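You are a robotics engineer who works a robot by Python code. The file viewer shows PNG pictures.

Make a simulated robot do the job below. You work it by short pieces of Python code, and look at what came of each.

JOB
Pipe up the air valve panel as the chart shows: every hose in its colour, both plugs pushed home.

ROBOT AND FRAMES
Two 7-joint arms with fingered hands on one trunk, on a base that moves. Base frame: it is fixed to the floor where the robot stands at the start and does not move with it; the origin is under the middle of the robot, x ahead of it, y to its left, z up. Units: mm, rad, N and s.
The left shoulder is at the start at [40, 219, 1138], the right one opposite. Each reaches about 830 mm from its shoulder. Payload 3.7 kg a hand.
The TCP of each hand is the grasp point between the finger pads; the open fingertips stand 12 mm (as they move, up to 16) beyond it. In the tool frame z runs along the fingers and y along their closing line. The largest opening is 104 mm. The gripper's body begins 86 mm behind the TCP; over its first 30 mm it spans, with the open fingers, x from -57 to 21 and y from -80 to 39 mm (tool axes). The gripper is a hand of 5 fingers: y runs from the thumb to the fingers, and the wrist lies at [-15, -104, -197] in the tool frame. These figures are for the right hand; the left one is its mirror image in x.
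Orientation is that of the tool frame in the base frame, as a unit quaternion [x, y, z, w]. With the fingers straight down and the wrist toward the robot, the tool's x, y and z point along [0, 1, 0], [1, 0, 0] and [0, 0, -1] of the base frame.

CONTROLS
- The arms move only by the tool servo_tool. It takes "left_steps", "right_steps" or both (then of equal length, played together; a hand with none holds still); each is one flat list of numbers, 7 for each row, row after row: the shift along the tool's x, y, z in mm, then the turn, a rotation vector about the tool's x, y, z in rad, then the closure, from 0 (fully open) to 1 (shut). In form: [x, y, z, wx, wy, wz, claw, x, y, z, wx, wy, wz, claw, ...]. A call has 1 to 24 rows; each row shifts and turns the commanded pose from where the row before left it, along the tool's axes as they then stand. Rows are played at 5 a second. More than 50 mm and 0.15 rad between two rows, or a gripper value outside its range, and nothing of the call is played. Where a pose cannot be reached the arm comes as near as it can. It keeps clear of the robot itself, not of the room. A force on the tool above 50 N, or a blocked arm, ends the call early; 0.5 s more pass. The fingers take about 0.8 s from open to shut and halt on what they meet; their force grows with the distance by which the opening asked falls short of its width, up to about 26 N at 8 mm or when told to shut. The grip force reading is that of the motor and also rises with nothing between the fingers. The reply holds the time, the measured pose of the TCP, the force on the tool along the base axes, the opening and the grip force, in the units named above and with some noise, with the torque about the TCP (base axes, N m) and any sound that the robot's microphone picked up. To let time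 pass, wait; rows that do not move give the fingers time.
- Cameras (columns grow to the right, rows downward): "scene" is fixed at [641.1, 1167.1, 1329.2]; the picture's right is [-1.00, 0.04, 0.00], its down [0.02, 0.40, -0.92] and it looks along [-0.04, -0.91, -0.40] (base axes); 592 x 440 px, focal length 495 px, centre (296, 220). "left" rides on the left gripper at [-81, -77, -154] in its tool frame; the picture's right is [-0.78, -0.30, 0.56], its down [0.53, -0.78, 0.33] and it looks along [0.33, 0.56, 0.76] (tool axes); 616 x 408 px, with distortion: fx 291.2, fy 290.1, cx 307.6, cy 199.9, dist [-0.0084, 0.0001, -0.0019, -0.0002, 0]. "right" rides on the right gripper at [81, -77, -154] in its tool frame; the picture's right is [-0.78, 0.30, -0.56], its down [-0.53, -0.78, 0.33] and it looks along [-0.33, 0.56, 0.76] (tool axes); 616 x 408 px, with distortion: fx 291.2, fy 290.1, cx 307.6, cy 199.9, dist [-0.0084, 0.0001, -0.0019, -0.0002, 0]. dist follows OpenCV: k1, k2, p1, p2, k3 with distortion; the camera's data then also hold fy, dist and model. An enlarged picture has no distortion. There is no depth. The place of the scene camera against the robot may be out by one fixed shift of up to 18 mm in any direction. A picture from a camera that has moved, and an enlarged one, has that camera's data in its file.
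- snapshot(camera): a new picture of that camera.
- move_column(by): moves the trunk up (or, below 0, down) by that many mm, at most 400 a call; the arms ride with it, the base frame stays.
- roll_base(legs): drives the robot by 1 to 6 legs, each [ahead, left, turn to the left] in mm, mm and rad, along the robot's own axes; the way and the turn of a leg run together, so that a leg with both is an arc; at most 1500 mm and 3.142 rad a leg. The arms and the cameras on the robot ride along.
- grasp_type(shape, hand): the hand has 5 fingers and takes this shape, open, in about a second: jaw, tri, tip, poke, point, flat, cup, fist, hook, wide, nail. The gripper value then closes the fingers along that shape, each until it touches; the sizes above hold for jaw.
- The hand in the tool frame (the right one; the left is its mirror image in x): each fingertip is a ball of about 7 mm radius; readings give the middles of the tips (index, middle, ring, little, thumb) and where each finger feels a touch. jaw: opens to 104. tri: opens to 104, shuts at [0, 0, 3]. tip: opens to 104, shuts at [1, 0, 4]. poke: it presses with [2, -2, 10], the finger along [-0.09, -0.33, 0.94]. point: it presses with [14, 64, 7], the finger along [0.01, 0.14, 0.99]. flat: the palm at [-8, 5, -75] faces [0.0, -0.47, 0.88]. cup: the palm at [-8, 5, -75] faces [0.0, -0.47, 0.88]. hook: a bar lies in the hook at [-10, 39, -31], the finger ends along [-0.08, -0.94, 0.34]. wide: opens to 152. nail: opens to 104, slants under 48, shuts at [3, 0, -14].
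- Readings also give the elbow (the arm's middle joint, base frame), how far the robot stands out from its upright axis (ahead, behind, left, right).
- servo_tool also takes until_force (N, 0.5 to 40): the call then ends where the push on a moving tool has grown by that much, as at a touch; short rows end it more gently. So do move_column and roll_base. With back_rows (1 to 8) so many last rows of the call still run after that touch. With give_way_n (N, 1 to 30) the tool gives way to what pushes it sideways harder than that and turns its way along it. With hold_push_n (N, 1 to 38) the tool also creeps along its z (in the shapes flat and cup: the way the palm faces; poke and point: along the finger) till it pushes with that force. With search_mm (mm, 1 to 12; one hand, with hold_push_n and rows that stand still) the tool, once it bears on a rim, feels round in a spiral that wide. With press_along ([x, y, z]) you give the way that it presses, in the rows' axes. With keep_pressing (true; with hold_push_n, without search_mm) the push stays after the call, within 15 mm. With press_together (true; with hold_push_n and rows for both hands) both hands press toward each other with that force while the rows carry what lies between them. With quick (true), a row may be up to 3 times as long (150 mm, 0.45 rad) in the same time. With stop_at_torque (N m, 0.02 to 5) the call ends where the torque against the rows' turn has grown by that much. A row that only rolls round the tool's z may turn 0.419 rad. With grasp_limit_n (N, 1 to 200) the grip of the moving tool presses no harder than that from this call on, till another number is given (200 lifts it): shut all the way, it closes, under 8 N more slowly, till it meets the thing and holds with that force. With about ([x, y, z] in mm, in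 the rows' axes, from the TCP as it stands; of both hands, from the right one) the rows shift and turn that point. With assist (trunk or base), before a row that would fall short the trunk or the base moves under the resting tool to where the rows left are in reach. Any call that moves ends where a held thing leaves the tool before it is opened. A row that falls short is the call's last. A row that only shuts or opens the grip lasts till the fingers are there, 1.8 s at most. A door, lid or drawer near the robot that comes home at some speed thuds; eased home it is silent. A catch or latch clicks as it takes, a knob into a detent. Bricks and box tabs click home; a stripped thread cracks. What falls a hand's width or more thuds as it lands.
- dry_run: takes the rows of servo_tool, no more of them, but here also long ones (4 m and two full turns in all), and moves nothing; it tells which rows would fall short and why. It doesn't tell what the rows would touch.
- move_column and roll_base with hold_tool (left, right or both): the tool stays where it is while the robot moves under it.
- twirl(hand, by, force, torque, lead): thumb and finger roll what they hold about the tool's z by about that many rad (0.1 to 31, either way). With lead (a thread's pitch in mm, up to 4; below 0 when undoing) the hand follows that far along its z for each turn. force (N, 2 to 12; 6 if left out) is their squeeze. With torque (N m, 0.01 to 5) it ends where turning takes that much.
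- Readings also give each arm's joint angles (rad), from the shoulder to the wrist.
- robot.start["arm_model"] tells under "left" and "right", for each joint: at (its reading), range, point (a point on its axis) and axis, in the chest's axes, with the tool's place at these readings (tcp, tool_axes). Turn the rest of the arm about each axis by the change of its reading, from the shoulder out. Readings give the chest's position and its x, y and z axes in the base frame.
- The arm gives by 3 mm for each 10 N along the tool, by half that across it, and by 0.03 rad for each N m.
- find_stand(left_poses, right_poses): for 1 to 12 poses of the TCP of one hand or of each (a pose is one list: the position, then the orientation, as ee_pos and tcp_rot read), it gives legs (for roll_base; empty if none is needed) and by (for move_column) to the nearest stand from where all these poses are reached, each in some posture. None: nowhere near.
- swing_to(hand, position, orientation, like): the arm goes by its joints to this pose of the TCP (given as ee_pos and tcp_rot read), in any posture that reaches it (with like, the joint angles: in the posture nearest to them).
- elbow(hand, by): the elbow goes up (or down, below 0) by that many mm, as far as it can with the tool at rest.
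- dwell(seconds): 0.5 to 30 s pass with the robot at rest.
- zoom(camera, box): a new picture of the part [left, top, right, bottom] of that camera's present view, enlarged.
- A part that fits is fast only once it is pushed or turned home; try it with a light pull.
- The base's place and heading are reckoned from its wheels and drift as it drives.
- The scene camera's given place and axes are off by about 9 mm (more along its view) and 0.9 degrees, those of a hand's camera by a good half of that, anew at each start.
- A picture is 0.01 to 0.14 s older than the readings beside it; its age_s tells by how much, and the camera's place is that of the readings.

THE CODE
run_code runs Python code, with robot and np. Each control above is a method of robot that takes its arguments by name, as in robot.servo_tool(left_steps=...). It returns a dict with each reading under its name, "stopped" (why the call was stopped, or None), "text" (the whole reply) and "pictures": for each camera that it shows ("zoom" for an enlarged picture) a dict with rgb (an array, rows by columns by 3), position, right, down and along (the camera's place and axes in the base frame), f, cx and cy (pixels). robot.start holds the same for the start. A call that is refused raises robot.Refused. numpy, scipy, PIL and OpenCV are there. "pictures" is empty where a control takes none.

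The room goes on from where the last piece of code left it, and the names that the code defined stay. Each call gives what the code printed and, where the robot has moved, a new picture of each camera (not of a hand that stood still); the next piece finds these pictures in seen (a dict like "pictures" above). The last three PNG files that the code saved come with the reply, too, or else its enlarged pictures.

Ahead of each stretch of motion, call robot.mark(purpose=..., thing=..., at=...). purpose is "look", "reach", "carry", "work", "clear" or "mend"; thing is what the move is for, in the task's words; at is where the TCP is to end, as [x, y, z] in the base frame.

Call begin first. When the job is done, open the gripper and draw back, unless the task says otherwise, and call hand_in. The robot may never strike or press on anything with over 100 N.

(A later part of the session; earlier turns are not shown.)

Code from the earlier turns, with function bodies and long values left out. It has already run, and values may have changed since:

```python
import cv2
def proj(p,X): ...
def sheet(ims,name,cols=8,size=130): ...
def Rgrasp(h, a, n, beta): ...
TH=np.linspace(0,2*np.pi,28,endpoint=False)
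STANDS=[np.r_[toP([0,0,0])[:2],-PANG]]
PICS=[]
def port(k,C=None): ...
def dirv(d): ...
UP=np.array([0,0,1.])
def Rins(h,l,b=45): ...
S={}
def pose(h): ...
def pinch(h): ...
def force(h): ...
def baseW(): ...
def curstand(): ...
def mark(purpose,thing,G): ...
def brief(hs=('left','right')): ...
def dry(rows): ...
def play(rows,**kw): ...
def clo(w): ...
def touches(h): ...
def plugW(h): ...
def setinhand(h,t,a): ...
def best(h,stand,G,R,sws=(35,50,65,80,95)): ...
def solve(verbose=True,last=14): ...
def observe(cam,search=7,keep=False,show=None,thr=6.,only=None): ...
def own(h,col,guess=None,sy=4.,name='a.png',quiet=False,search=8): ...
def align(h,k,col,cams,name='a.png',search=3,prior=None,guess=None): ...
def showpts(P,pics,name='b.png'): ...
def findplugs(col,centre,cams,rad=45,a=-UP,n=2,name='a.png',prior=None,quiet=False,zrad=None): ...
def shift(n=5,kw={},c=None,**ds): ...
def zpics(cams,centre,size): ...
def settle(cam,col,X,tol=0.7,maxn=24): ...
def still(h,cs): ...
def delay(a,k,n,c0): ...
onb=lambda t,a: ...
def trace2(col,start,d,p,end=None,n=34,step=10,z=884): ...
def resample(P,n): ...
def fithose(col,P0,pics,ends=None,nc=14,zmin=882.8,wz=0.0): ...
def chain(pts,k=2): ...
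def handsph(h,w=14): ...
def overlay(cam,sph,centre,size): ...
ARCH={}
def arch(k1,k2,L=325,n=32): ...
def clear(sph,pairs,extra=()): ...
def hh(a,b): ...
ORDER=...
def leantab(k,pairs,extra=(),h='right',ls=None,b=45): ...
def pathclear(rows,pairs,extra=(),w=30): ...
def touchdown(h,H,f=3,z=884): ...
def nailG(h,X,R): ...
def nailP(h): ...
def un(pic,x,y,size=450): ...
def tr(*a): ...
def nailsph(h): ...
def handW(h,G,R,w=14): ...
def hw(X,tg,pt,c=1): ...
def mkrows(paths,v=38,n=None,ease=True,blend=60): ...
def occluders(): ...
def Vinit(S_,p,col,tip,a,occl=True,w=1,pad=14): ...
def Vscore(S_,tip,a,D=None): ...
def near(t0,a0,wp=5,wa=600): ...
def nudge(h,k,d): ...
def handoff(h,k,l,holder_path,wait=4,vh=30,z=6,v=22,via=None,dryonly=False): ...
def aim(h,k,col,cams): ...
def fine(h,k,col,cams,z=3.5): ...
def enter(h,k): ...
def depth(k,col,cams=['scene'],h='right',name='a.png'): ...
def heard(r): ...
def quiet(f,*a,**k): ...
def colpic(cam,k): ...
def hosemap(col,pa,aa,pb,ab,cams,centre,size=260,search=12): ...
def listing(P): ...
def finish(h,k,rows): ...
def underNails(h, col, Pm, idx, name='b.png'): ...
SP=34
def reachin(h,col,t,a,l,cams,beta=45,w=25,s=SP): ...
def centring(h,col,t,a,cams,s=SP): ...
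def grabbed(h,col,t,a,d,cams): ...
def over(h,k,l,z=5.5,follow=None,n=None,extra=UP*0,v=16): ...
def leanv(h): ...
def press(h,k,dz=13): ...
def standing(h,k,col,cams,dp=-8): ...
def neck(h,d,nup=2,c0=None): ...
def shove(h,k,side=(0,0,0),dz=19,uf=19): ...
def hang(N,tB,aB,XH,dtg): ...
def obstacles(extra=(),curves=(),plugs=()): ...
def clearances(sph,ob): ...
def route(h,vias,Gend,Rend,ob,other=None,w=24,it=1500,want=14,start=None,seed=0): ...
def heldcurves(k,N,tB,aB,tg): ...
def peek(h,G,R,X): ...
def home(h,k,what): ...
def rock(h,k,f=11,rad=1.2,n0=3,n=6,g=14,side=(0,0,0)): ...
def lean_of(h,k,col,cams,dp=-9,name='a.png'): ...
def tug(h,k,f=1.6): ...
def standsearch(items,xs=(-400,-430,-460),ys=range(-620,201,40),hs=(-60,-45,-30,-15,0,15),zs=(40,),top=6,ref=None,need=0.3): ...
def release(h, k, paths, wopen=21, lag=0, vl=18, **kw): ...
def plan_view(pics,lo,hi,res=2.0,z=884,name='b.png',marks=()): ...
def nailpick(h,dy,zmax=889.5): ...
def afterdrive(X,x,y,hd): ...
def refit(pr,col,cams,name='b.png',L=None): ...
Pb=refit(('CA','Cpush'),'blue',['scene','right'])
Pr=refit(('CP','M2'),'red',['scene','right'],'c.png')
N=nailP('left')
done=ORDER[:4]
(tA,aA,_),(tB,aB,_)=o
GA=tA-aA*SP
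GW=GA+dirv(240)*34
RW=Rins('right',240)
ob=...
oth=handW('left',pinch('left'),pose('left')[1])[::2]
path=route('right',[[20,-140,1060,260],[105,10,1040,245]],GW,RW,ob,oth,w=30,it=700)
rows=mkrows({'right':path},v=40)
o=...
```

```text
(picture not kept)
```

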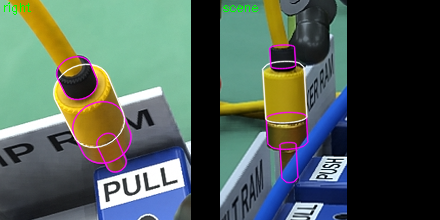

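```python
t,a=o[0][:2]; cams=['scene','right']
t,a,d=reachin('right','yellow',t,a,240,cams)
```

```text
right joints allow a turn about the tool's z of: [0.873, -2.443]
right G [ 160.5   91.4 1022.5] F [ 0.1  0.1 -0.8] w 22.9 gf 0.1 elb [-124. -258. 1094.] q [ 1.23 -0.1  -1.16  1.18  0.29 -1.25  2.06]
tip [159.1  93.1 989.3] a [-0.03  0.07 -1.  ] G [ 160.    91.  1020.3] az 115 scores [231, 295]
stereo offsets lateral -0.7 y -0.1 along -0.8
right offset lateral -0.7 y -0.2 along 2.8 a [-0.05  0.07 -1.  ] score 312
['right_fingertips: [[0.8, 13.6, 3.6], [-9.3, -3.9, -49.0], [-24.9, -8.0, -57.1], [-36.3, -8.0, -62.7], [0.6, -13.6, 1.6]]']
d [-0.1 -0.1  0.6]
at 632 s; pictures: scene, right, b.png, a.png
```

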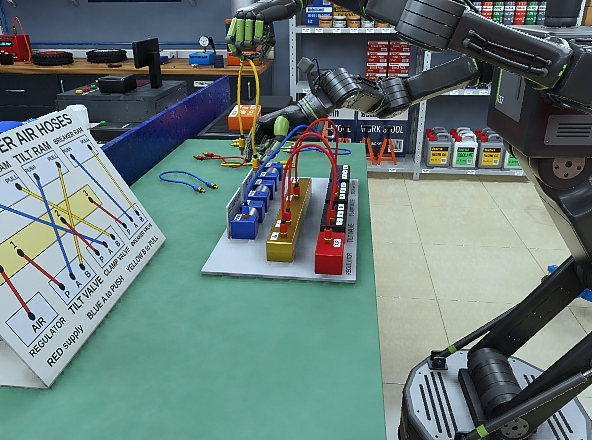

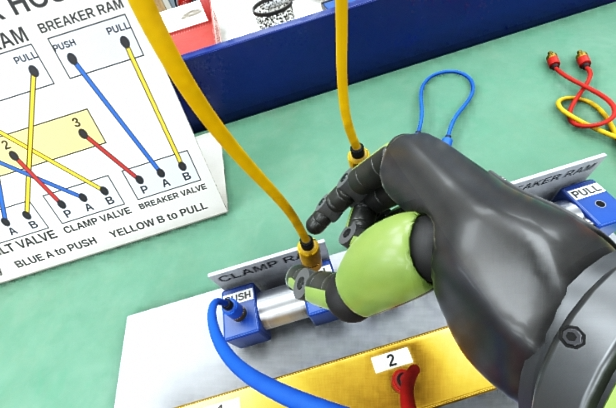

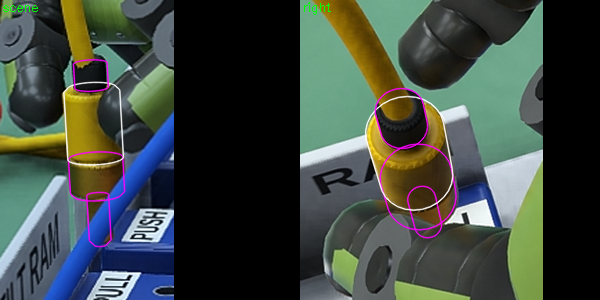

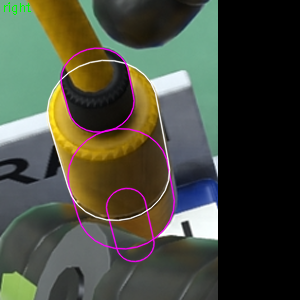

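```python
if grabbed('right','yellow',t,a,d,cams):
    mark('carry','yellow hose plug to clamp ram PULL',port('Cpull')+UP*40)
    over('right','Cpull',257,follow='left',extra=np.array([22,-6,-10.]),v=18)
    t,a=aim('right','Cpull','yellow',['scene','left','right'])
```

```text
right joints allow a turn about the tool's z of: [0.873, -2.443]
right G [ 160.3   91.2 1022.3] F [0.4 0.4 0.3] w 12.2 gf 4.1 elb [-124. -258. 1098.] q [ 1.24 -0.1  -1.18  1.18  0.3  -1.24  2.08]
['right_fingertips: [[0.7, 10.9, 4.2], [-8.5, -3.1, -57.3], [-24.6, -5.8, -63.9], [-37.4, -6.6, -69.0], [1.4, -14.4, 2.9]]', 'right_touch: [[0.3, 6.0, 2.0], -, -, -, [-0.4, -7.3, 1.8]]']
tip [158.3  91.4 988.1] a [-0.07  0.07 -0.99] G [ 160.3   89.3 1019. ] az 135 scores [262, 107]
right in hand: tip [-25.3  -0.4  26.5] a [-0.7  -0.05  0.71] beta 44.9 s 34.1 axis off [-1.3  1.3 -1.2]
left joints allow a turn about the tool's z of: [1.92, -0.524] | right joints allow a turn about the tool's z of: [1.047, -1.396]
right G [166.4  98.4 971.2] F [-0.3 -0.   0. ] w 9.6 gf 4.7 elb [-117. -291. 1100.] q [ 1.27  0.01 -1.38  1.1   0.52 -0.8   1.85]
left G [ 206.2   77.8 1144.1] F [-0.5  0.4 -0.3] w 0.2 gf 4.8 elb [-142.  167. 1263.] q [ 1.79  0.17 -1.56  1.    0.78 -1.65  1.44]
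left no ports
right no ports
['scene ring 7.8 [ 0.1 -0.1]'] tip-port [-0.53 -0.74  5.7 ] a [ 0.03 -0.02 -1.  ] scores [308, 78, 137]
right in hand: tip [-26.5   0.1  26.2] a [-0.72 -0.01  0.69] beta 46.2 s 34.9 axis off [-1.4  0.6 -1.4]
at 638 s; pictures: scene, right, left, b.png, z.png, a.png
```

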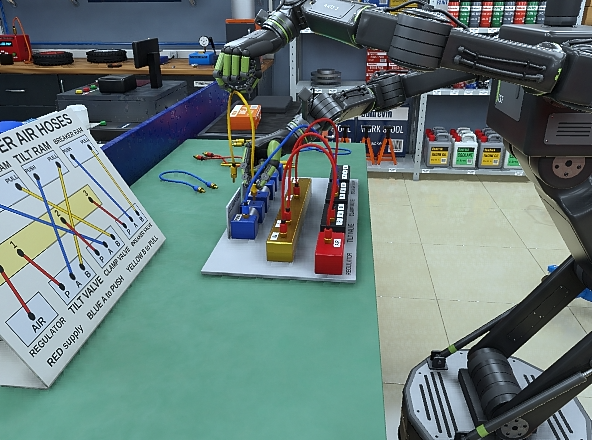

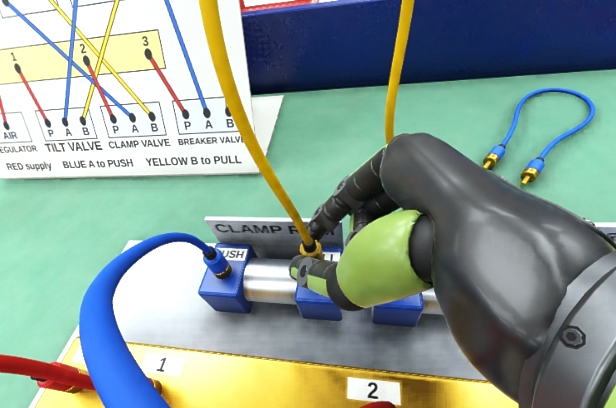

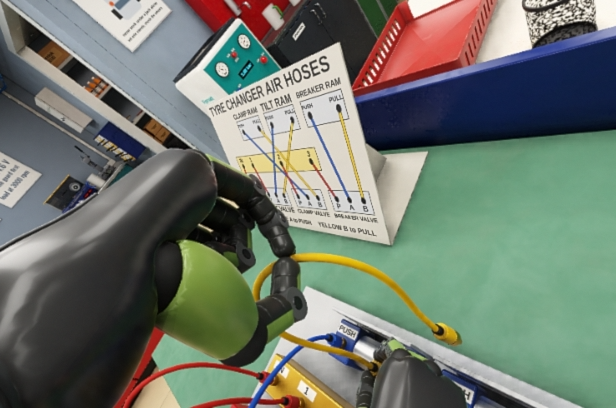

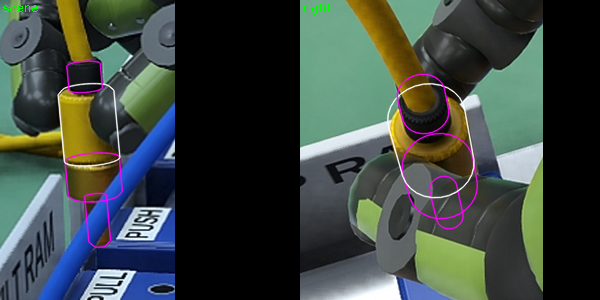

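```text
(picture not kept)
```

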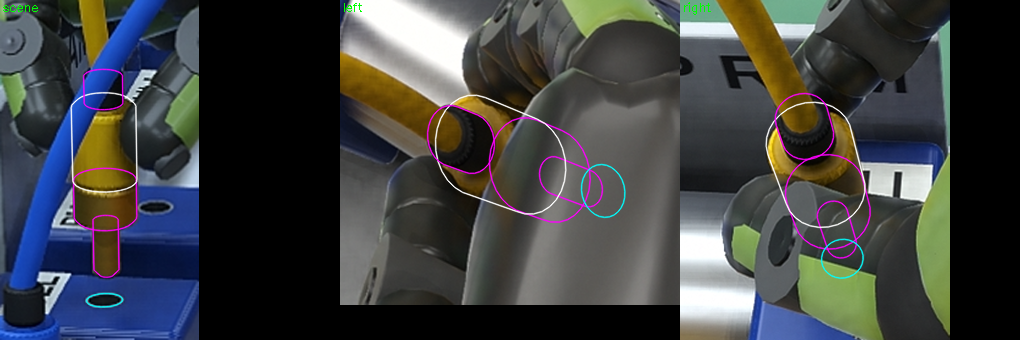

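```python
print(touches('right')); t2,a2,de,c2=own('right','yellow',(t,a),search=3,sy=1.0)
p=zpics(['scene','right','left'],pinch('right'),36); sheet([(c,q['rgb']) for c,q in zip('srl',p)],'b.png',3,420)
```

```text
['right_fingertips: [[0.7, 10.9, 4.2], [-8.5, -3.1, -57.3], [-24.5, -4.8, -64.0], [-37.4, -6.6, -69.0], [0.2, -13.8, 2.8]]', 'right_touch: [[0.4, 6.9, 1.6], -, -, -, [0.0, -8.2, 2.6]]']
right offset lateral -2.6 y -0.6 along 3.8 a [-0.   -0.02 -1.  ] score 181
at 638 s; pictures: a.png, b.png
```

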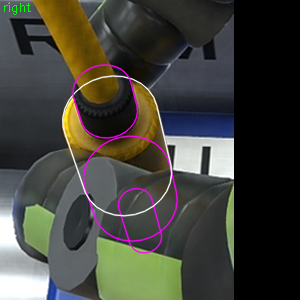

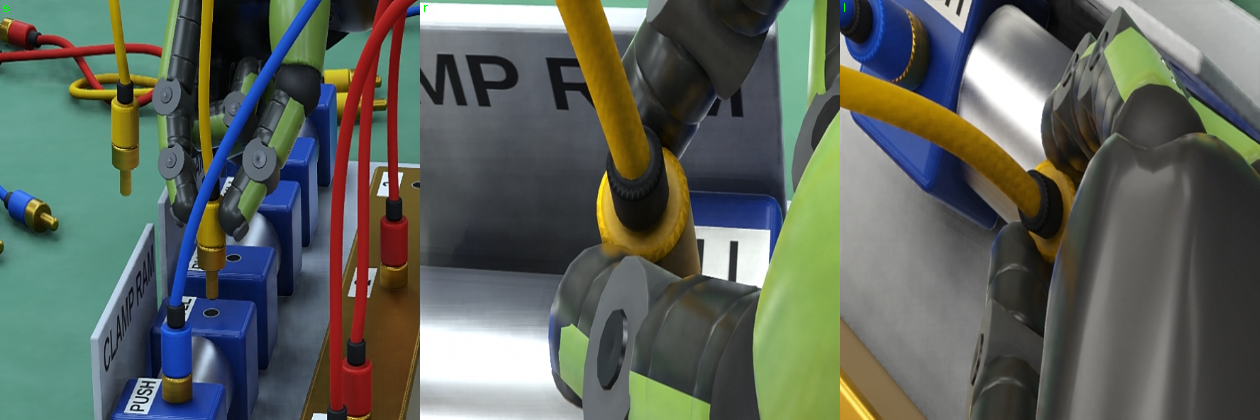

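```python
def enter(h,k,g=11):
    X=port(k); R=pose(h)[1]; t,a=plugW(h); d=X+UP*2-t
    ra=np.zeros((2,7)); ra[0,:3]=R.T@(d*[1,1,.5]); ra[1,:3]=R.T@(d*[0,0,.5])
    rb=np.zeros((5,7)); rb[:,:3]=R.T@np.array([0,0,-9.5/5]); rows=np.r_[ra,rb]; rows[:,6]=1
    r=play({h:rows},until_force=5,grasp_limit_n=g); tt=plugW(h)[0]-X; print('enter',bool(r['stopped']),tt.round(1),force(h).round(1),'w %.1f gf %.1f'%(S[h+'_grip_width'],S[h+'_finger_force']),touches(h)[-1]); return tt[2]
mark('work','push yellow plug in clamp ram PULL home',port('Cpull')+UP*21)
setinhand('right',t+[0,0.6,0],a); z=enter('right','Cpull'); dp,a=lean_of('right','Cpull','yellow',['scene','right'],-6)
```

```text
right in hand: tip [-26.1   0.   26.7] a [-0.72 -0.01  0.69] beta 46.2 s 34.9 axis off [-1.   0.5 -1. ]
enter False [ 1.4 -0.8 -6.3] [1.3 0.3 3.2] w 9.4 gf 9.6 right_touch: [[-0.5, 5.7, 3.1], -, -, -, [-0.2, -7.3, 1.9]]
right no ports
[] tip-port [ 0.18 -0.51 -4.4 ] a [ 0.01  0.02 -1.  ] scores [246, 165]
at 640 s; pictures: scene, right, z.png, a.png
```

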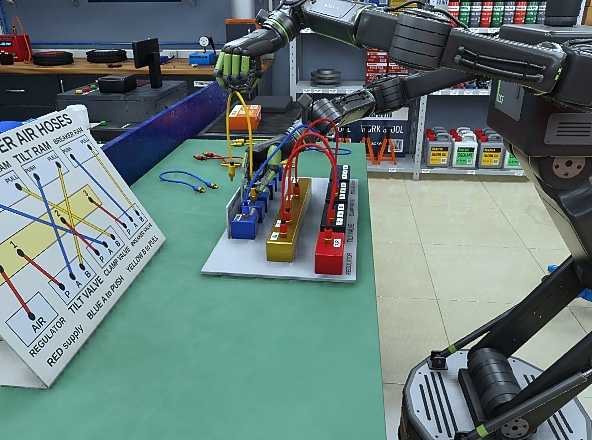

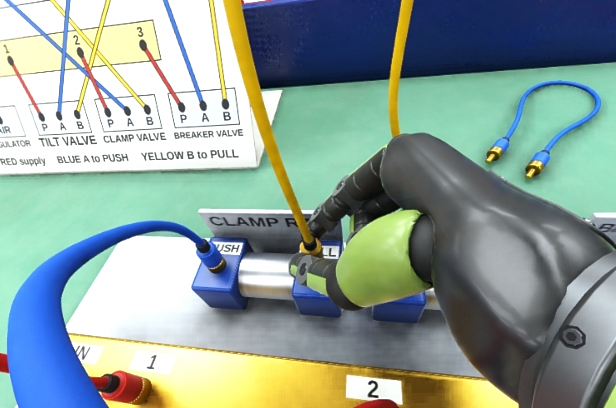

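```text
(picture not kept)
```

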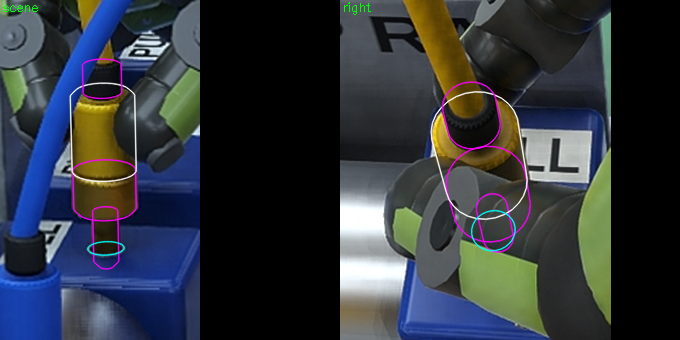

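```python
def seat(h,k,col,cams,a=None,tries=2):
    for i in range(tries):
        side=np.zeros(3) if a is None else np.clip(a*[1,1,0]*42,-3,3)
        ok=rock(h,k,f=11+0.7*i,side=side,n0=4 if i==0 else 3,n=6)
        dp,a=lean_of(h,k,col,cams,-12 if ok else -8.5)
        if ok: return True
        if abs(force(h)[2]-11)>3.5 or pinch(h)[2]-port(k)[2]<15: return False
    return False
ok=seat('right','Cpull','yellow',['scene','right'],a)
if ok: tug('right','Cpull'); depth('Cpull','yellow',['scene'],name='b.png')
```

```text
rock None [-1.4  1.2 22.4] [0.7 0.  9.7] [] w 11.2 right_touch: [[2.5, 7.3, 2.9], -, -, -, [2.4, -6.0, 2.5]]
right no ports
[] tip-port [ 0.34 -0.44 -9.36] a [ 0.01  0.01 -1.  ] scores [168, 161]
rock None [-2.3 10.3 13.7] [ 5.4 11.7  9.7] [] w 6.5 right_touch: [[0.0, 5.6, -7.4], -, -, -, [0.0, -1.6, -7.0]]
right no ports
[] tip-port [ 0.02 -0.04 -7.35] a [ 0.04 -0.02 -1.  ] scores [3, 33]
at 645 s; pictures: scene, right, z.png, a.png
```

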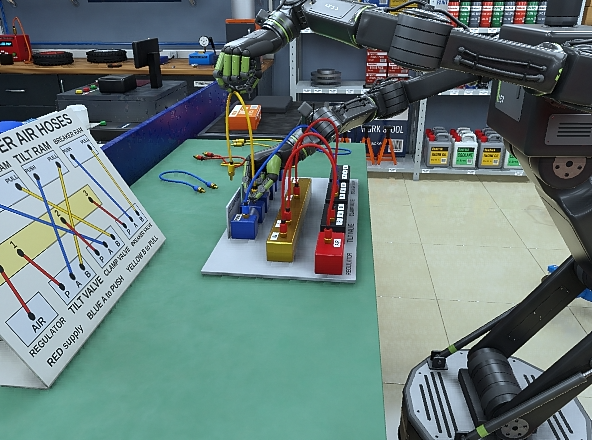

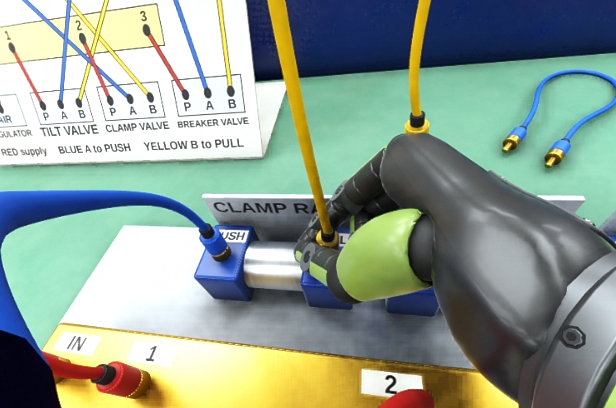

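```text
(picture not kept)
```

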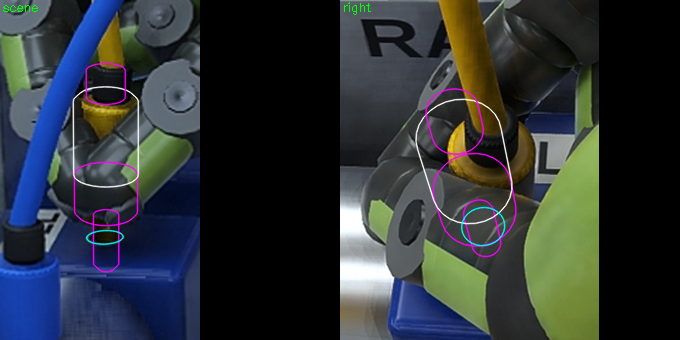

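```python
mark('mend','yellow plug in clamp ram PULL',port('Cpull')+UP*27)
R=pose('right')[1]; rows=np.zeros((5,7)); rows[:,:3]=np.outer([2,5,6,5,2],R.T@UP); rows[:,6]=[clo(7),clo(11),clo(15),clo(18),clo(19)]
r=play({'right':rows}); brief(['right']); print(touches('right'),heard(r))
t,a,d1,d2=standing('right','Cpull','yellow',['scene','right'],-9)
```

```text
right joints allow a turn about the tool's z of: [0.873, -1.396]
right G [168.6  99.7 957.3] F [ 0.2 -0.1 -0.2] w 20.5 gf 0.1 elb [-118. -285. 1090.] q [ 1.23 -0.01 -1.37  1.07  0.49 -0.77  1.84]
['right_fingertips: [[0.2, 18.3, 3.6], [-8.2, -3.8, -50.9], [-25.4, -6.4, -58.1], [-37.4, -8.3, -65.3], [-0.4, -17.8, 2.9]]'] []
right no ports
[] tip-port [-0.15 -0.82 -8.98] a [-0.02  0.06 -1.  ] scores [270, 220]
right offset lateral -6.4 y 1.3 along 3.2 a [ 0.07  0.05 -1.  ] score 265
[ 0.3 -6.9  9.3] [-0.6 -7.  10.5]
at 649 s; pictures: scene, right, z.png, a.png, b.png
```

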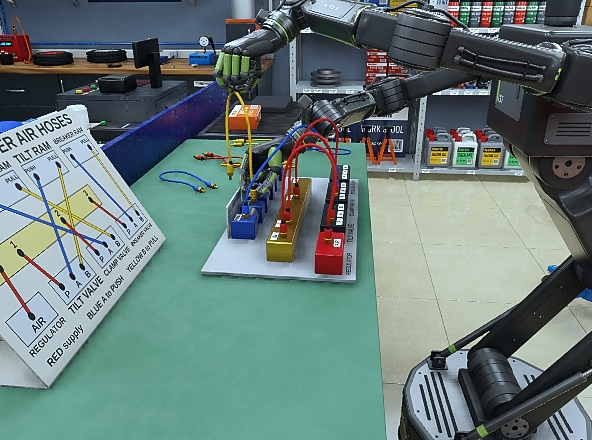

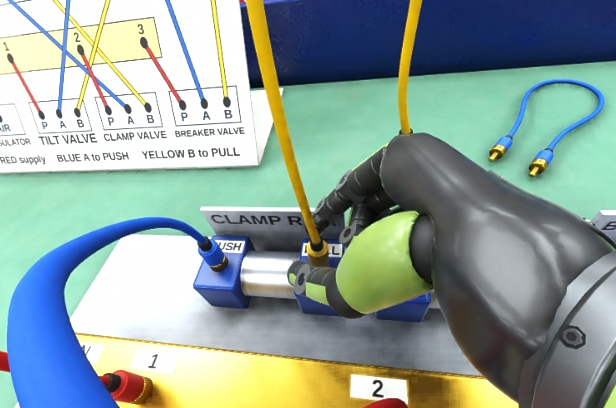

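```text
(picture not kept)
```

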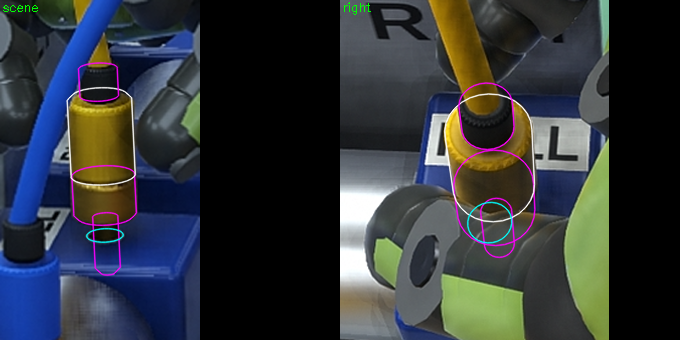

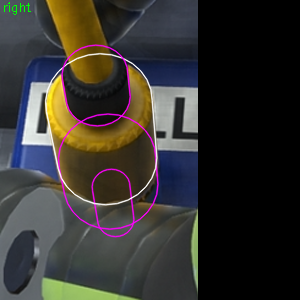

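```python
R=pose('right')[1]; rows=np.zeros((6,7)); rows[:2,:3]=R.T@np.array([-0.1,-5.8,-1.5])/2; rows[:,6]=[clo(19),clo(19),clo(15),clo(10),1,1]
r=play({'right':rows},grasp_limit_n=16); brief(['right']); print(touches('right'))
dp,a=lean_of('right','Cpull','yellow',['scene','right'],-9)
```

```text
right joints allow a turn about the tool's z of: [1.047, -1.396]
right G [167.8  95.5 955.4] F [1.3 2.3 0.2] w 13.9 gf 16.2 elb [-119. -291. 1087.] q [ 1.22  0.01 -1.36  1.1   0.48 -0.78  1.84]
['right_fingertips: [[0.2, 11.6, 2.8], [-7.8, -1.6, -59.5], [-24.9, -4.9, -65.1], [-37.1, -5.0, -71.7], [-0.3, -11.2, 2.0]]', 'right_touch: [[-0.4, 7.2, 2.7], -, -, -, [0.1, -6.0, 2.1]]']
right no ports
[] tip-port [-0.07 -0.64 -9.  ] a [-0.01  0.06 -1.  ] scores [228, 186]
at 651 s; pictures: scene, right, z.png, a.png
```

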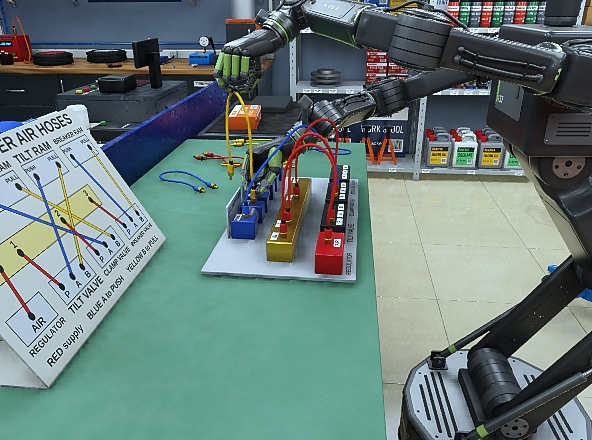

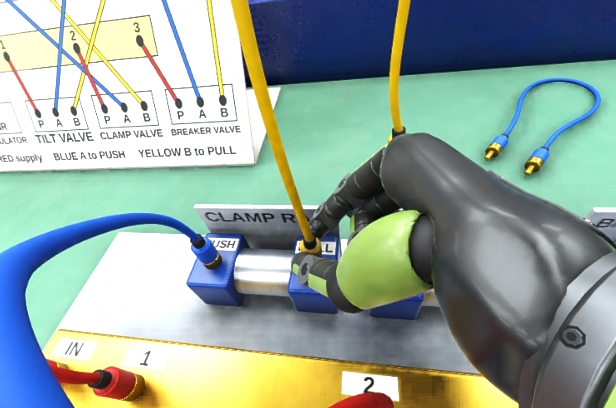

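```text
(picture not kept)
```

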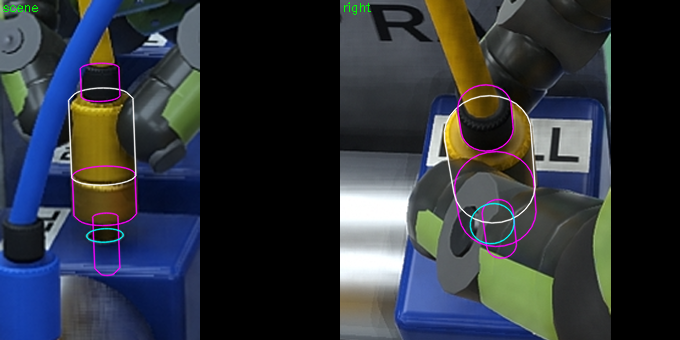

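```python
def rock(h,k,f=11,rad=1.2,n0=3,n=6,g=16,side=(0,0,0)):
    R=pose(h)[1]; l=leanv(h); y=np.cross(UP,l); s=np.array(side,float)
    pts=[np.zeros(3)]+[s*min(1,(i+1)/2) for i in range(n0)]+[s+rad*(np.cos(u)*l+np.sin(u)*y) for u in np.arange(n)*2*np.pi/min(max(n,1),6)]+[s]*(1 if n else 0)
    rows=np.zeros((len(pts)-1,7)); rows[:,:3]=np.diff(pts,axis=0)@R; rows[:,6]=1
    r=play({h:rows},hold_push_n=f,press_along=[float(x) for x in R.T@-UP],grasp_limit_n=g)
    print('rock',r['stopped'],(pinch(h)-port(k)).round(1),force(h).round(1),heard(r),'w %.1f gf %.1f'%(S[h+'_grip_width'],S[h+'_finger_force']),touches(h)[-1]); return 'snap' in r['text']
mark('work','push yellow plug in clamp ram PULL home',port('Cpull')+UP*20)
ok=rock('right','Cpull',f=12.5,side=(0.9,2.6,0),n0=4,n=6,g=17,rad=1.0); dp,a=lean_of('right','Cpull','yellow',['scene','right'],-12 if ok else -9)
```

```text
rock None [ 1.1  0.6 18.5] [ 0.4 -0.4 10.4] ['heard: snap'] w 13.1 gf 16.4 right_touch: [[1.3, 7.1, 1.8], -, -, -, [1.2, -6.5, 0.6]]
right no ports
[] tip-port [ -0.34  -0.56 -13.1 ] a [-0.05  0.03 -1.  ] scores [129, 179]
at 654 s; pictures: scene, right, z.png, a.png
```

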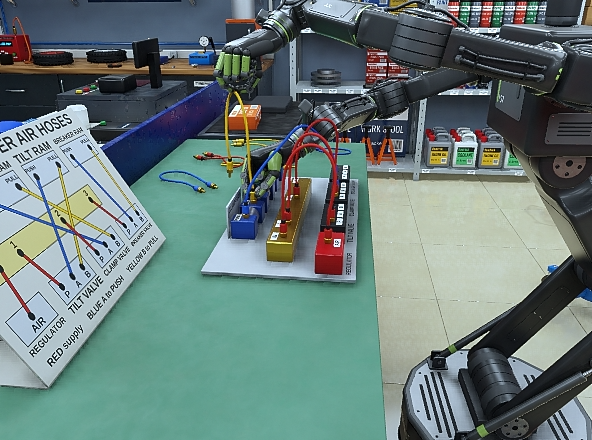

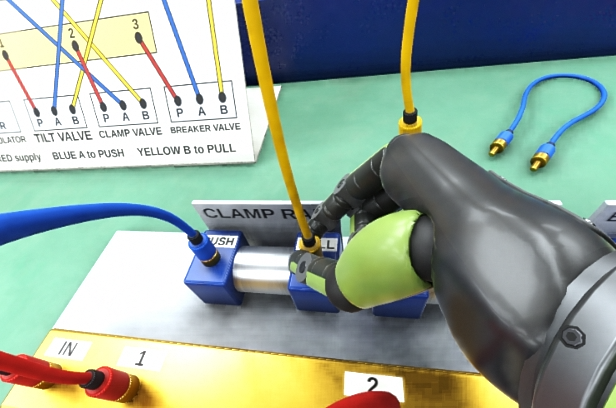

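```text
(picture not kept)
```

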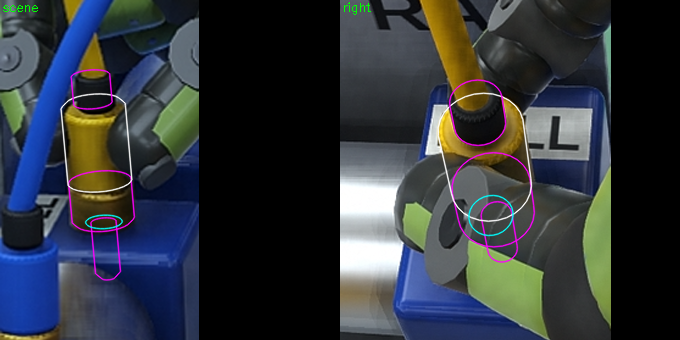

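```python
tug('right','Cpull'); depth('Cpull','yellow',['scene'])
N=nailP('left'); o=findplugs('yellow',N+[25,-30,-172],['left','right','scene'],rad=30,n=1,name='b.png'); tB,aB=o[0][:2]; print(N,tB-aB*31-N, np.degrees(np.arctan2(*pose('left')[1][1::-1,0])))
```

```text
pull None [-0.3  2.4 27.4] [-1.   2.7  2.9] []
[] tip-port [  0.16   0.   -12.21] a [ 0.01 -0.   -1.  ] scores [245]
G [232.7  33.6 992.2] tip [236.2  29.2 961.7] a [ 0.11 -0.14 -0.98] scores [382, -7, 385] coarse 3.45
[ 203.51   72.15 1162.21] [  29.2   -38.5  -170.04] 134.55493049142098
at 656 s; pictures: scene, right, a.png, b.png
```

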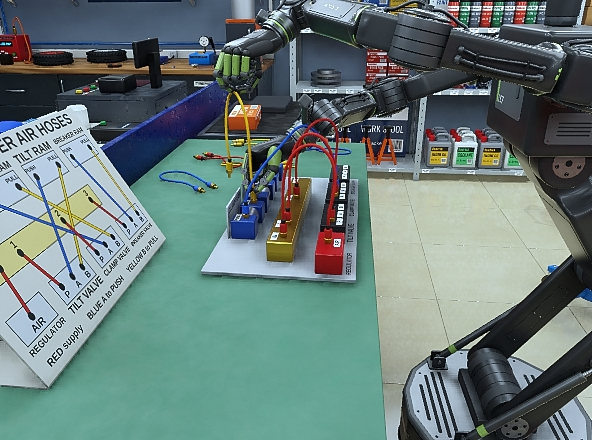

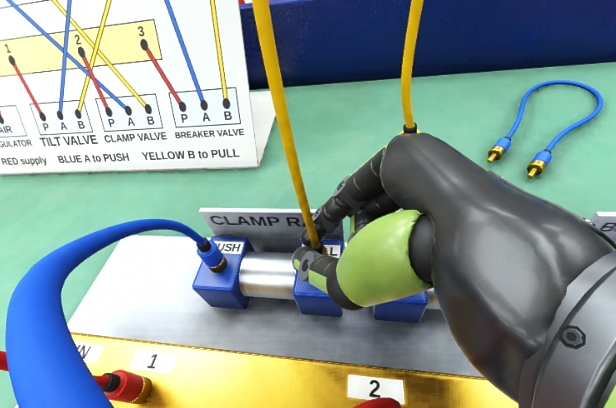

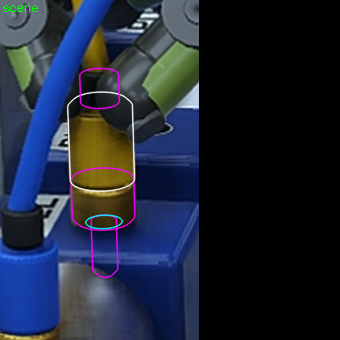

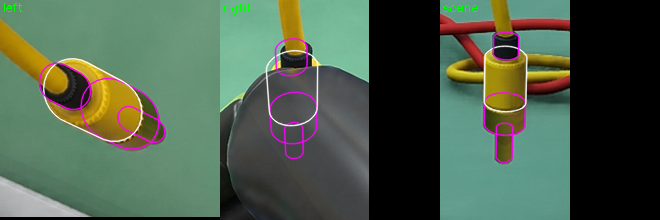

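```python
r=shift(3,right=[0,-0.5,-8],kw=dict(until_force=8,grasp_limit_n=11)); print(force('right').round(1),touches('right')); depth('Cpull','yellow',['scene'])
def tug(h,k):
    f=max(force(h)[2],0); r=shift(4,kw=dict(until_force=float(f+1.5)),**{h:UP*(f*0.85+1.6)}); f=force(h)[2]
    if f>-0.6: r=shift(1,**{h:UP*(f*0.8+1.3)})
    print('pull',(pinch(h)-port(k)).round(1),force(h).round(1),heard(r)); return force(h)[2]
XH=np.array([152,44,1172.]); G2,a2=hang(N,tB,aB,XH,-70); R2=Rgrasp('right',a2,dirv(308),np.radians(45)); print(G2,a2)
print(hh(handW('right',G2,R2),handW('left',*hw(XH,64,8)[:2])),clear(handW('right',G2,R2),done),best('right',curstand(),G2,R2),best('left',curstand(),*hw(XH,64,8)[:2]))
ob=obstacles(['Cpull'],heldcurves('Cpull',N,tB,aB,130),[(tB,aB)]); oth=handW('left',pinch('left'),pose('left')[1])[::2]
paths={'right':route('right',[[160,65,995,260],[150,0,1010,285]],G2+dirv(308)*42,R2,ob,oth,w=21,it=900),'left':[hw(N+[-8,-4,12],125,14),hw(XH,64,8)]}
rows=release('right','Cpull',paths,lag=8,vl=24,v=30)
```

```text
[0.7 3.4 2.5] ['right_fingertips: [[2.3, 3.2, 2.1], [-7.8, -1.6, -59.5], [-26.3, -3.9, -66.2], [-37.1, -5.0, -71.7], [2.7, -5.2, 1.3]]', 'right_touch: [[-0.3, 2.3, -1.9], -, -, -, [-1.5, -3.4, -1.6]]']
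[] tip-port [  0.16   0.   -12.11] a [ 0.02  0.   -1.  ] scores [250]
[ 126.09    3.86 1004.91] [-0.1  -0.15 -0.98]
80 {'plug': (61, 'M2'), 'hose': (60, 'CP'), 'panel': 52} (0.47, 95) (0.91, 95)
route length 216 hose 6 plug 5 panel 11 hands 57
[[161.0, 65.0, 996.0, 260.0], [160.0, 37.0, 999.0, 273.0]]
30 every row is in reach {'right': [('plug', ((1, 'Cpull'), 0)), ('hose', ((9, 'CP'), 0)), ('panel', (4, 0))], 'left': [('plug', ((169, 'Cpull'), 0)), ('hose', ((90, 'CA'), 27)), ('panel', (194, 0))], 'hands': (56, 5)}
at 658 s; pictures: scene, right, a.png
```

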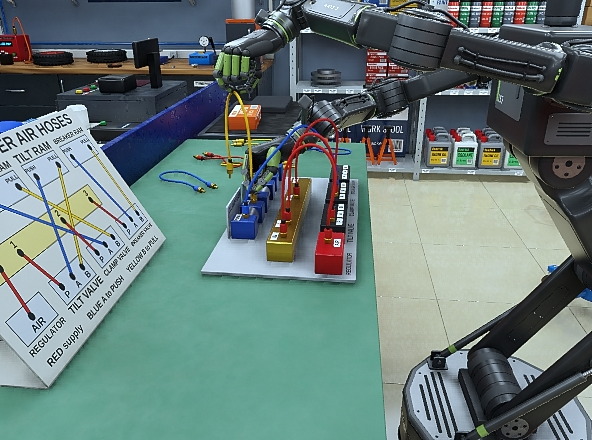

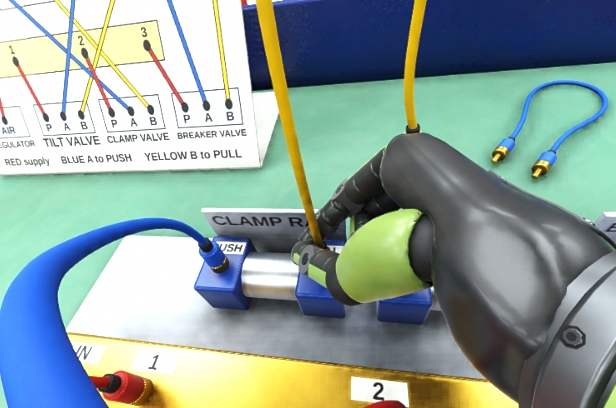

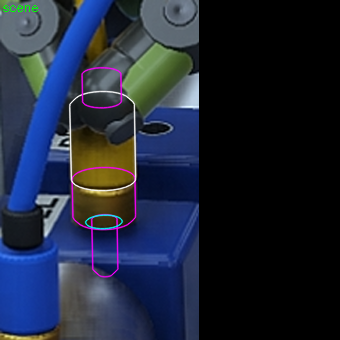

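```python
r=play(still('right',[clo(9),clo(16),clo(20)])); brief(['right'])
t,a,d1,d2=standing('right','Cpull','yellow',['scene','right'],-12.5)
def gaps(ks,cam='scene',name='c.png',half=16):
    ims=[]
    for k in ks:
        X=port(k)+UP*6; p=zpics([cam],X,30)[0]; u=proj(p,X); s=p['f']/np.linalg.norm(X-p['position'])*half; M=np.array([[130/s,0,130-u[0]*130/s],[0,130/s,130-u[1]*130/s]])
        im=cv2.warpAffine(p['rgb'],M,(260,260),flags=cv2.INTER_CUBIC); im=(255*(im/255.)**0.7).astype(np.uint8)
        for z in (0,9.3):
            q=proj(p,port(k)+UP*z+6.8*np.c_[np.cos(TH),np.sin(TH),0*TH])@M[:,:2].T+M[:,2]
            for x in q[::2]: cv2.circle(im,(int(round(x[0])),int(round(x[1]))),1,(0,255,255),-1)
        ims.append((k,im))
    sheet(ims,name,min(5,len(ims)),260)
gaps(['Cpull','Cpush','IN','M1','AIR'])
```

```text
right joints allow a turn about the tool's z of: [0.873, -1.396]
right G [169.8 100.  958.1] F [-1.6 -0.1  0.3] w 20.7 gf 0.0 elb [-123. -285. 1086.] q [ 1.22 -0.01 -1.34  1.07  0.47 -0.77  1.82]
right no ports
[] tip-port [ -0.18  -0.83 -13.56] a [-0.04  0.07 -1.  ] scores [242, 185]
right offset lateral -7.6 y -0.3 along 8.1 a [-0.04  0.04 -1.  ] score 222
[ 0.1 -7.7  3.9] [-0.6 -7.8  5.6]
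at 660 s; pictures: scene, right, a.png, b.png, c.png
```

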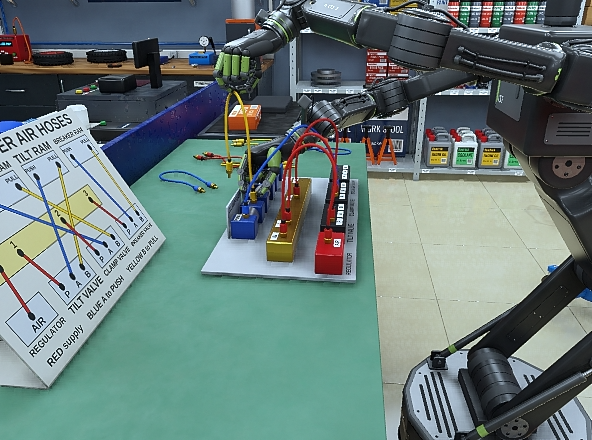

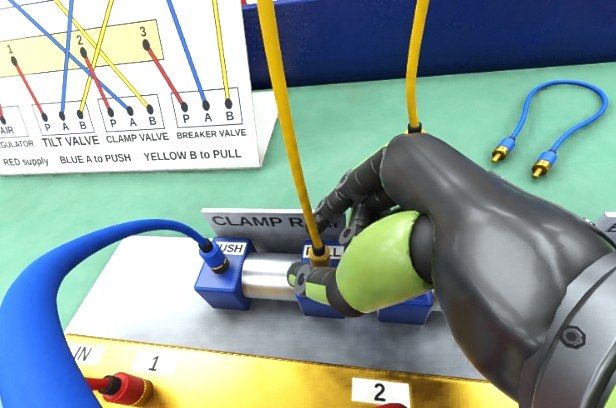

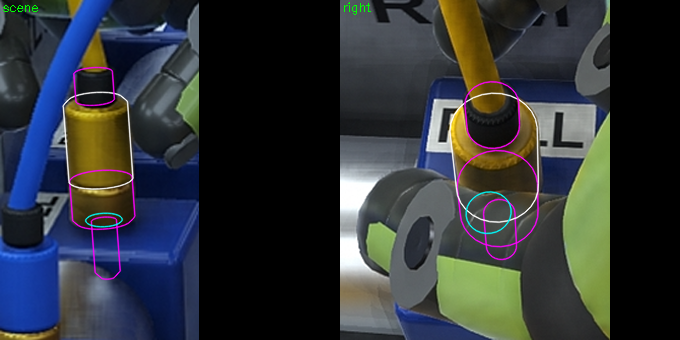

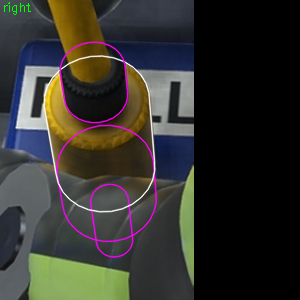

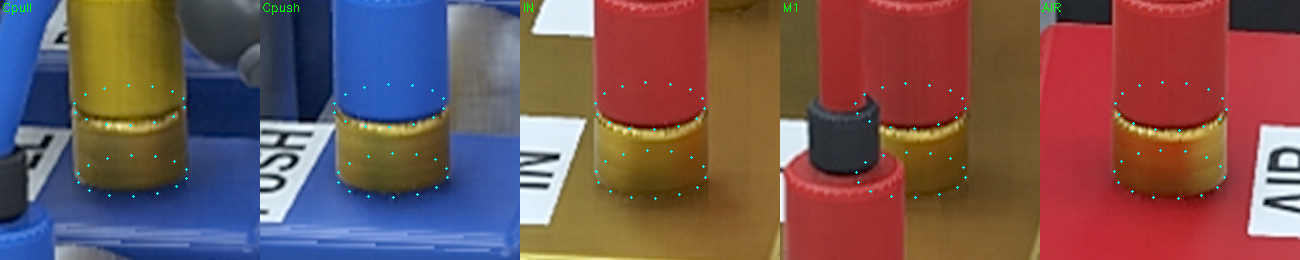

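```python
G0=pinch('right'); R0=pose('right')[1]
paths['right']=[(G0+dirv(259)*38+UP*30,R0,clo(22)),(np.array([162,20,1002.]),Rins('right',280),clo(26)),(G2+dirv(308)*42,R2,clo(32))]
a=mkrows({'right':paths['right']},v=30)['right']; b=mkrows({'left':paths['left']},v=26,ease=4.5)['left']; n=max(len(a),len(b)+4); rows={'right':delay(a,0,n,1),'left':delay(b,4,n,1)}
print(n,dry(rows),pathclear(rows,done,extra=['Cpull'],w=22))
mark('reach','second plug of the yellow clamp hose',G2+dirv(308)*42)
r=finish('right','Cpull',rows)
for c in ('left','right'): observe(c,5,True)
solve(verbose=False)
settle('right','yellow',G2,tol=1.0,maxn=12)
o=findplugs('yellow',G2,['left','right'],rad=35,a=a2,n=1,name='b.png')
```

```text
25 every row is in reach {'right': [('plug', ((1, 'Cpull'), 0)), ('hose', ((13, 'CP'), 0)), ('panel', (8, 0))], 'left': [('plug', ((169, 'Cpull'), 0)), ('hose', ((90, 'CA'), 22)), ('panel', (193, 0))], 'hands': (63, 4)}
left joints allow a turn about the tool's z of: [1.047, -1.92] | right joints allow a turn about the tool's z of: [0.698, 0.0]
right G [ 150.   -31.9 1002.7] F [-0.1  0.4  0.8] w 30.5 gf 0.0 elb [-101. -294. 1155.] q [ 1.43  0.03 -1.1   0.42  1.81 -1.26 -0.04]
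left G [ 154.1   46.  1153.7] F [ 0.1  0.9 -1.5] w 0.2 gf 5.5 elb [-180.  282. 1236.] q [ 1.71  0.56 -1.29  1.32  1.4  -1.18  0.27]
left ports 3 offset [ 0.25 -1.09] spread [0.08 0.15]
right ports 5 offset [-0.02 -1.74] spread [0.41 0.45]
settle [1.3 0.5 0.2]
G [ 128.8  -16.3 1016. ] tip [126.6 -22.7 985.8] a [-0.07 -0.21 -0.98] scores [205, 422] coarse 4.08
at 673 s; pictures: scene, right, left, z.png, b.png
```

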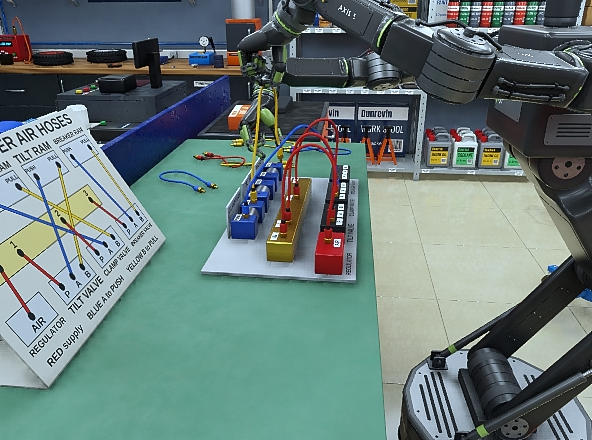

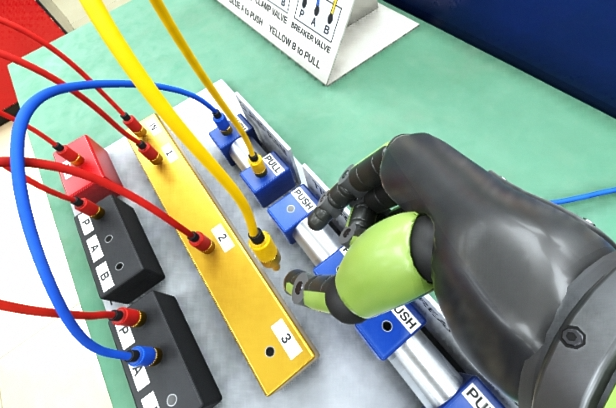

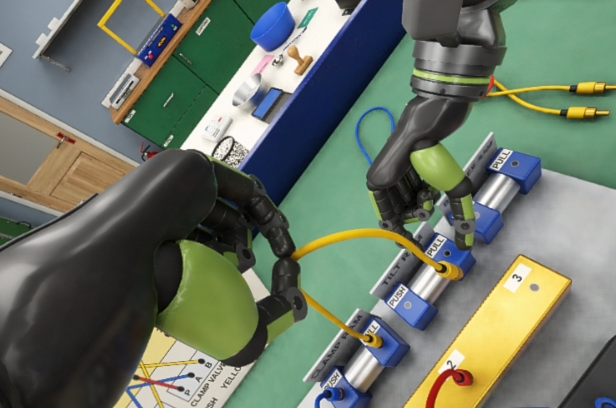

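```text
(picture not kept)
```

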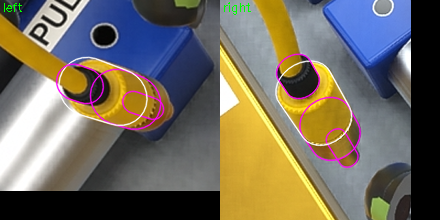

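```python
gaps(['Cpull','Cpush'])
t,a=o[0][:2]; mark('reach','second plug of the yellow clamp hose',t-a*SP); cams=['left','right']
t,a,d=reachin('right','yellow',t,a,303,cams,s=33)
```

```text
right joints allow a turn about the tool's z of: [1.047, -0.524]
right G [ 128.3  -14.5 1018.2] F [-0.4 -0.6  1. ] w 23.1 gf 0.1 elb [-103. -340. 1153.] q [ 1.43  0.17 -1.22  0.85  1.73 -1.13  0.32]
tip [123.8 -22.1 985.7] a [-0.08 -0.21 -0.97] G [ 126.4  -15.6 1015.9] az 248 scores [374, 322]
stereo offsets lateral 0.5 y -1.7 along 0.6
right offset lateral 0.9 y -1.1 along 4.2 a [-0.09 -0.22 -0.97] score 327
['right_fingertips: [[-0.3, 20.2, 3.7], [-9.8, -3.7, -46.2], [-25.4, -7.4, -55.9], [-35.9, -7.4, -61.1], [-0.4, -21.0, 2.8]]']
d [-1.5  0.5 -0.4]
at 675 s; pictures: scene, right, c.png, b.png, a.png
```

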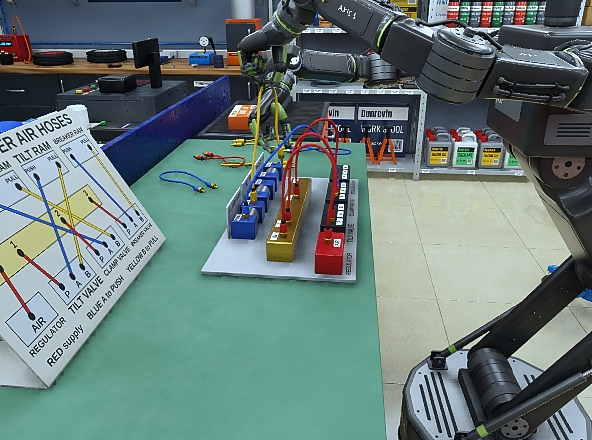

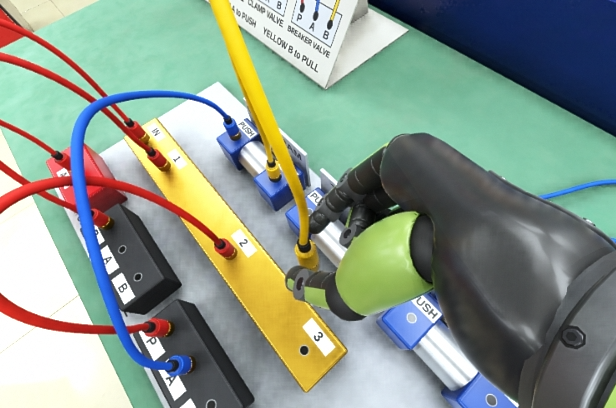

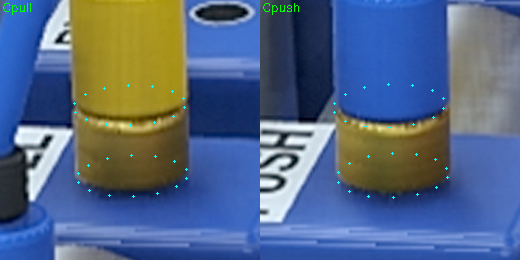

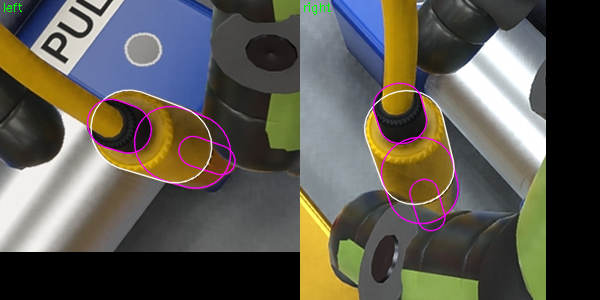

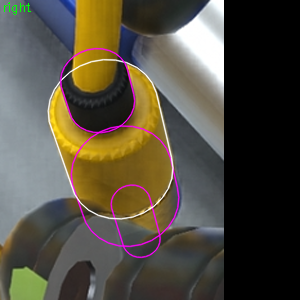

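```python
LP=hw([-40,85,1150],48,28,clo(20)); print(peek('left',*LP[:2],port('CB')),best('left',curstand(),*LP[:2]))
if grabbed('right','yellow',t,a,np.array([-1.2,0,-0.4]),cams):
    N=nailP('left'); rows=handoff('right','CB',306,[hw(N+[-8,2,34],62,10,clo(34)),hw([40,65,1190],52,22,clo(26)),LP],wait=3,v=20)
    if rows is not None and S['right_finger_force']>7:
        mark('carry','yellow hose plug to clamp valve B',port('CB')+UP*39)
        r=play(rows); brief(); print(touches('right'))
        g=plugW('right'); t,a=align('right','CB','yellow',cams,search=4,guess=g,prior=near(*g,wp=1,wa=100)); setinhand('right',t,a)
```

```text
az 141 el 51 dist 393 u 0.54 v 0.24 (0.32, 95)
right joints allow a turn about the tool's z of: [1.047, -0.524]
right G [ 126.8  -14.7 1019.4] F [0.3 0.2 0.6] w 17.0 gf 10.2 elb [-100. -344. 1148.] q [ 1.42  0.18 -1.22  0.86  1.72 -1.13  0.33]
['right_fingertips: [[0.4, 11.1, 3.0], [-8.9, -3.1, -57.3], [-25.1, -5.1, -65.0], [-36.8, -6.5, -70.0], [0.2, -12.8, 1.7]]', 'right_touch: [[0.1, 6.4, 2.4], -, -, -, [1.6, -7.0, 2.6]]']
tip [124.2 -23.6 984.9] a [-0.09 -0.23 -0.97] G [ 126.8  -16.4 1015. ] az 250 scores [254, 168]
right in hand: tip [-26.   -0.8  27.8] a [-0.71 -0.02  0.7 ] beta 45.6 s 35.6 axis off [-0.6 -0.  -0.6]
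at 677 s; pictures: scene, right, b.png
```

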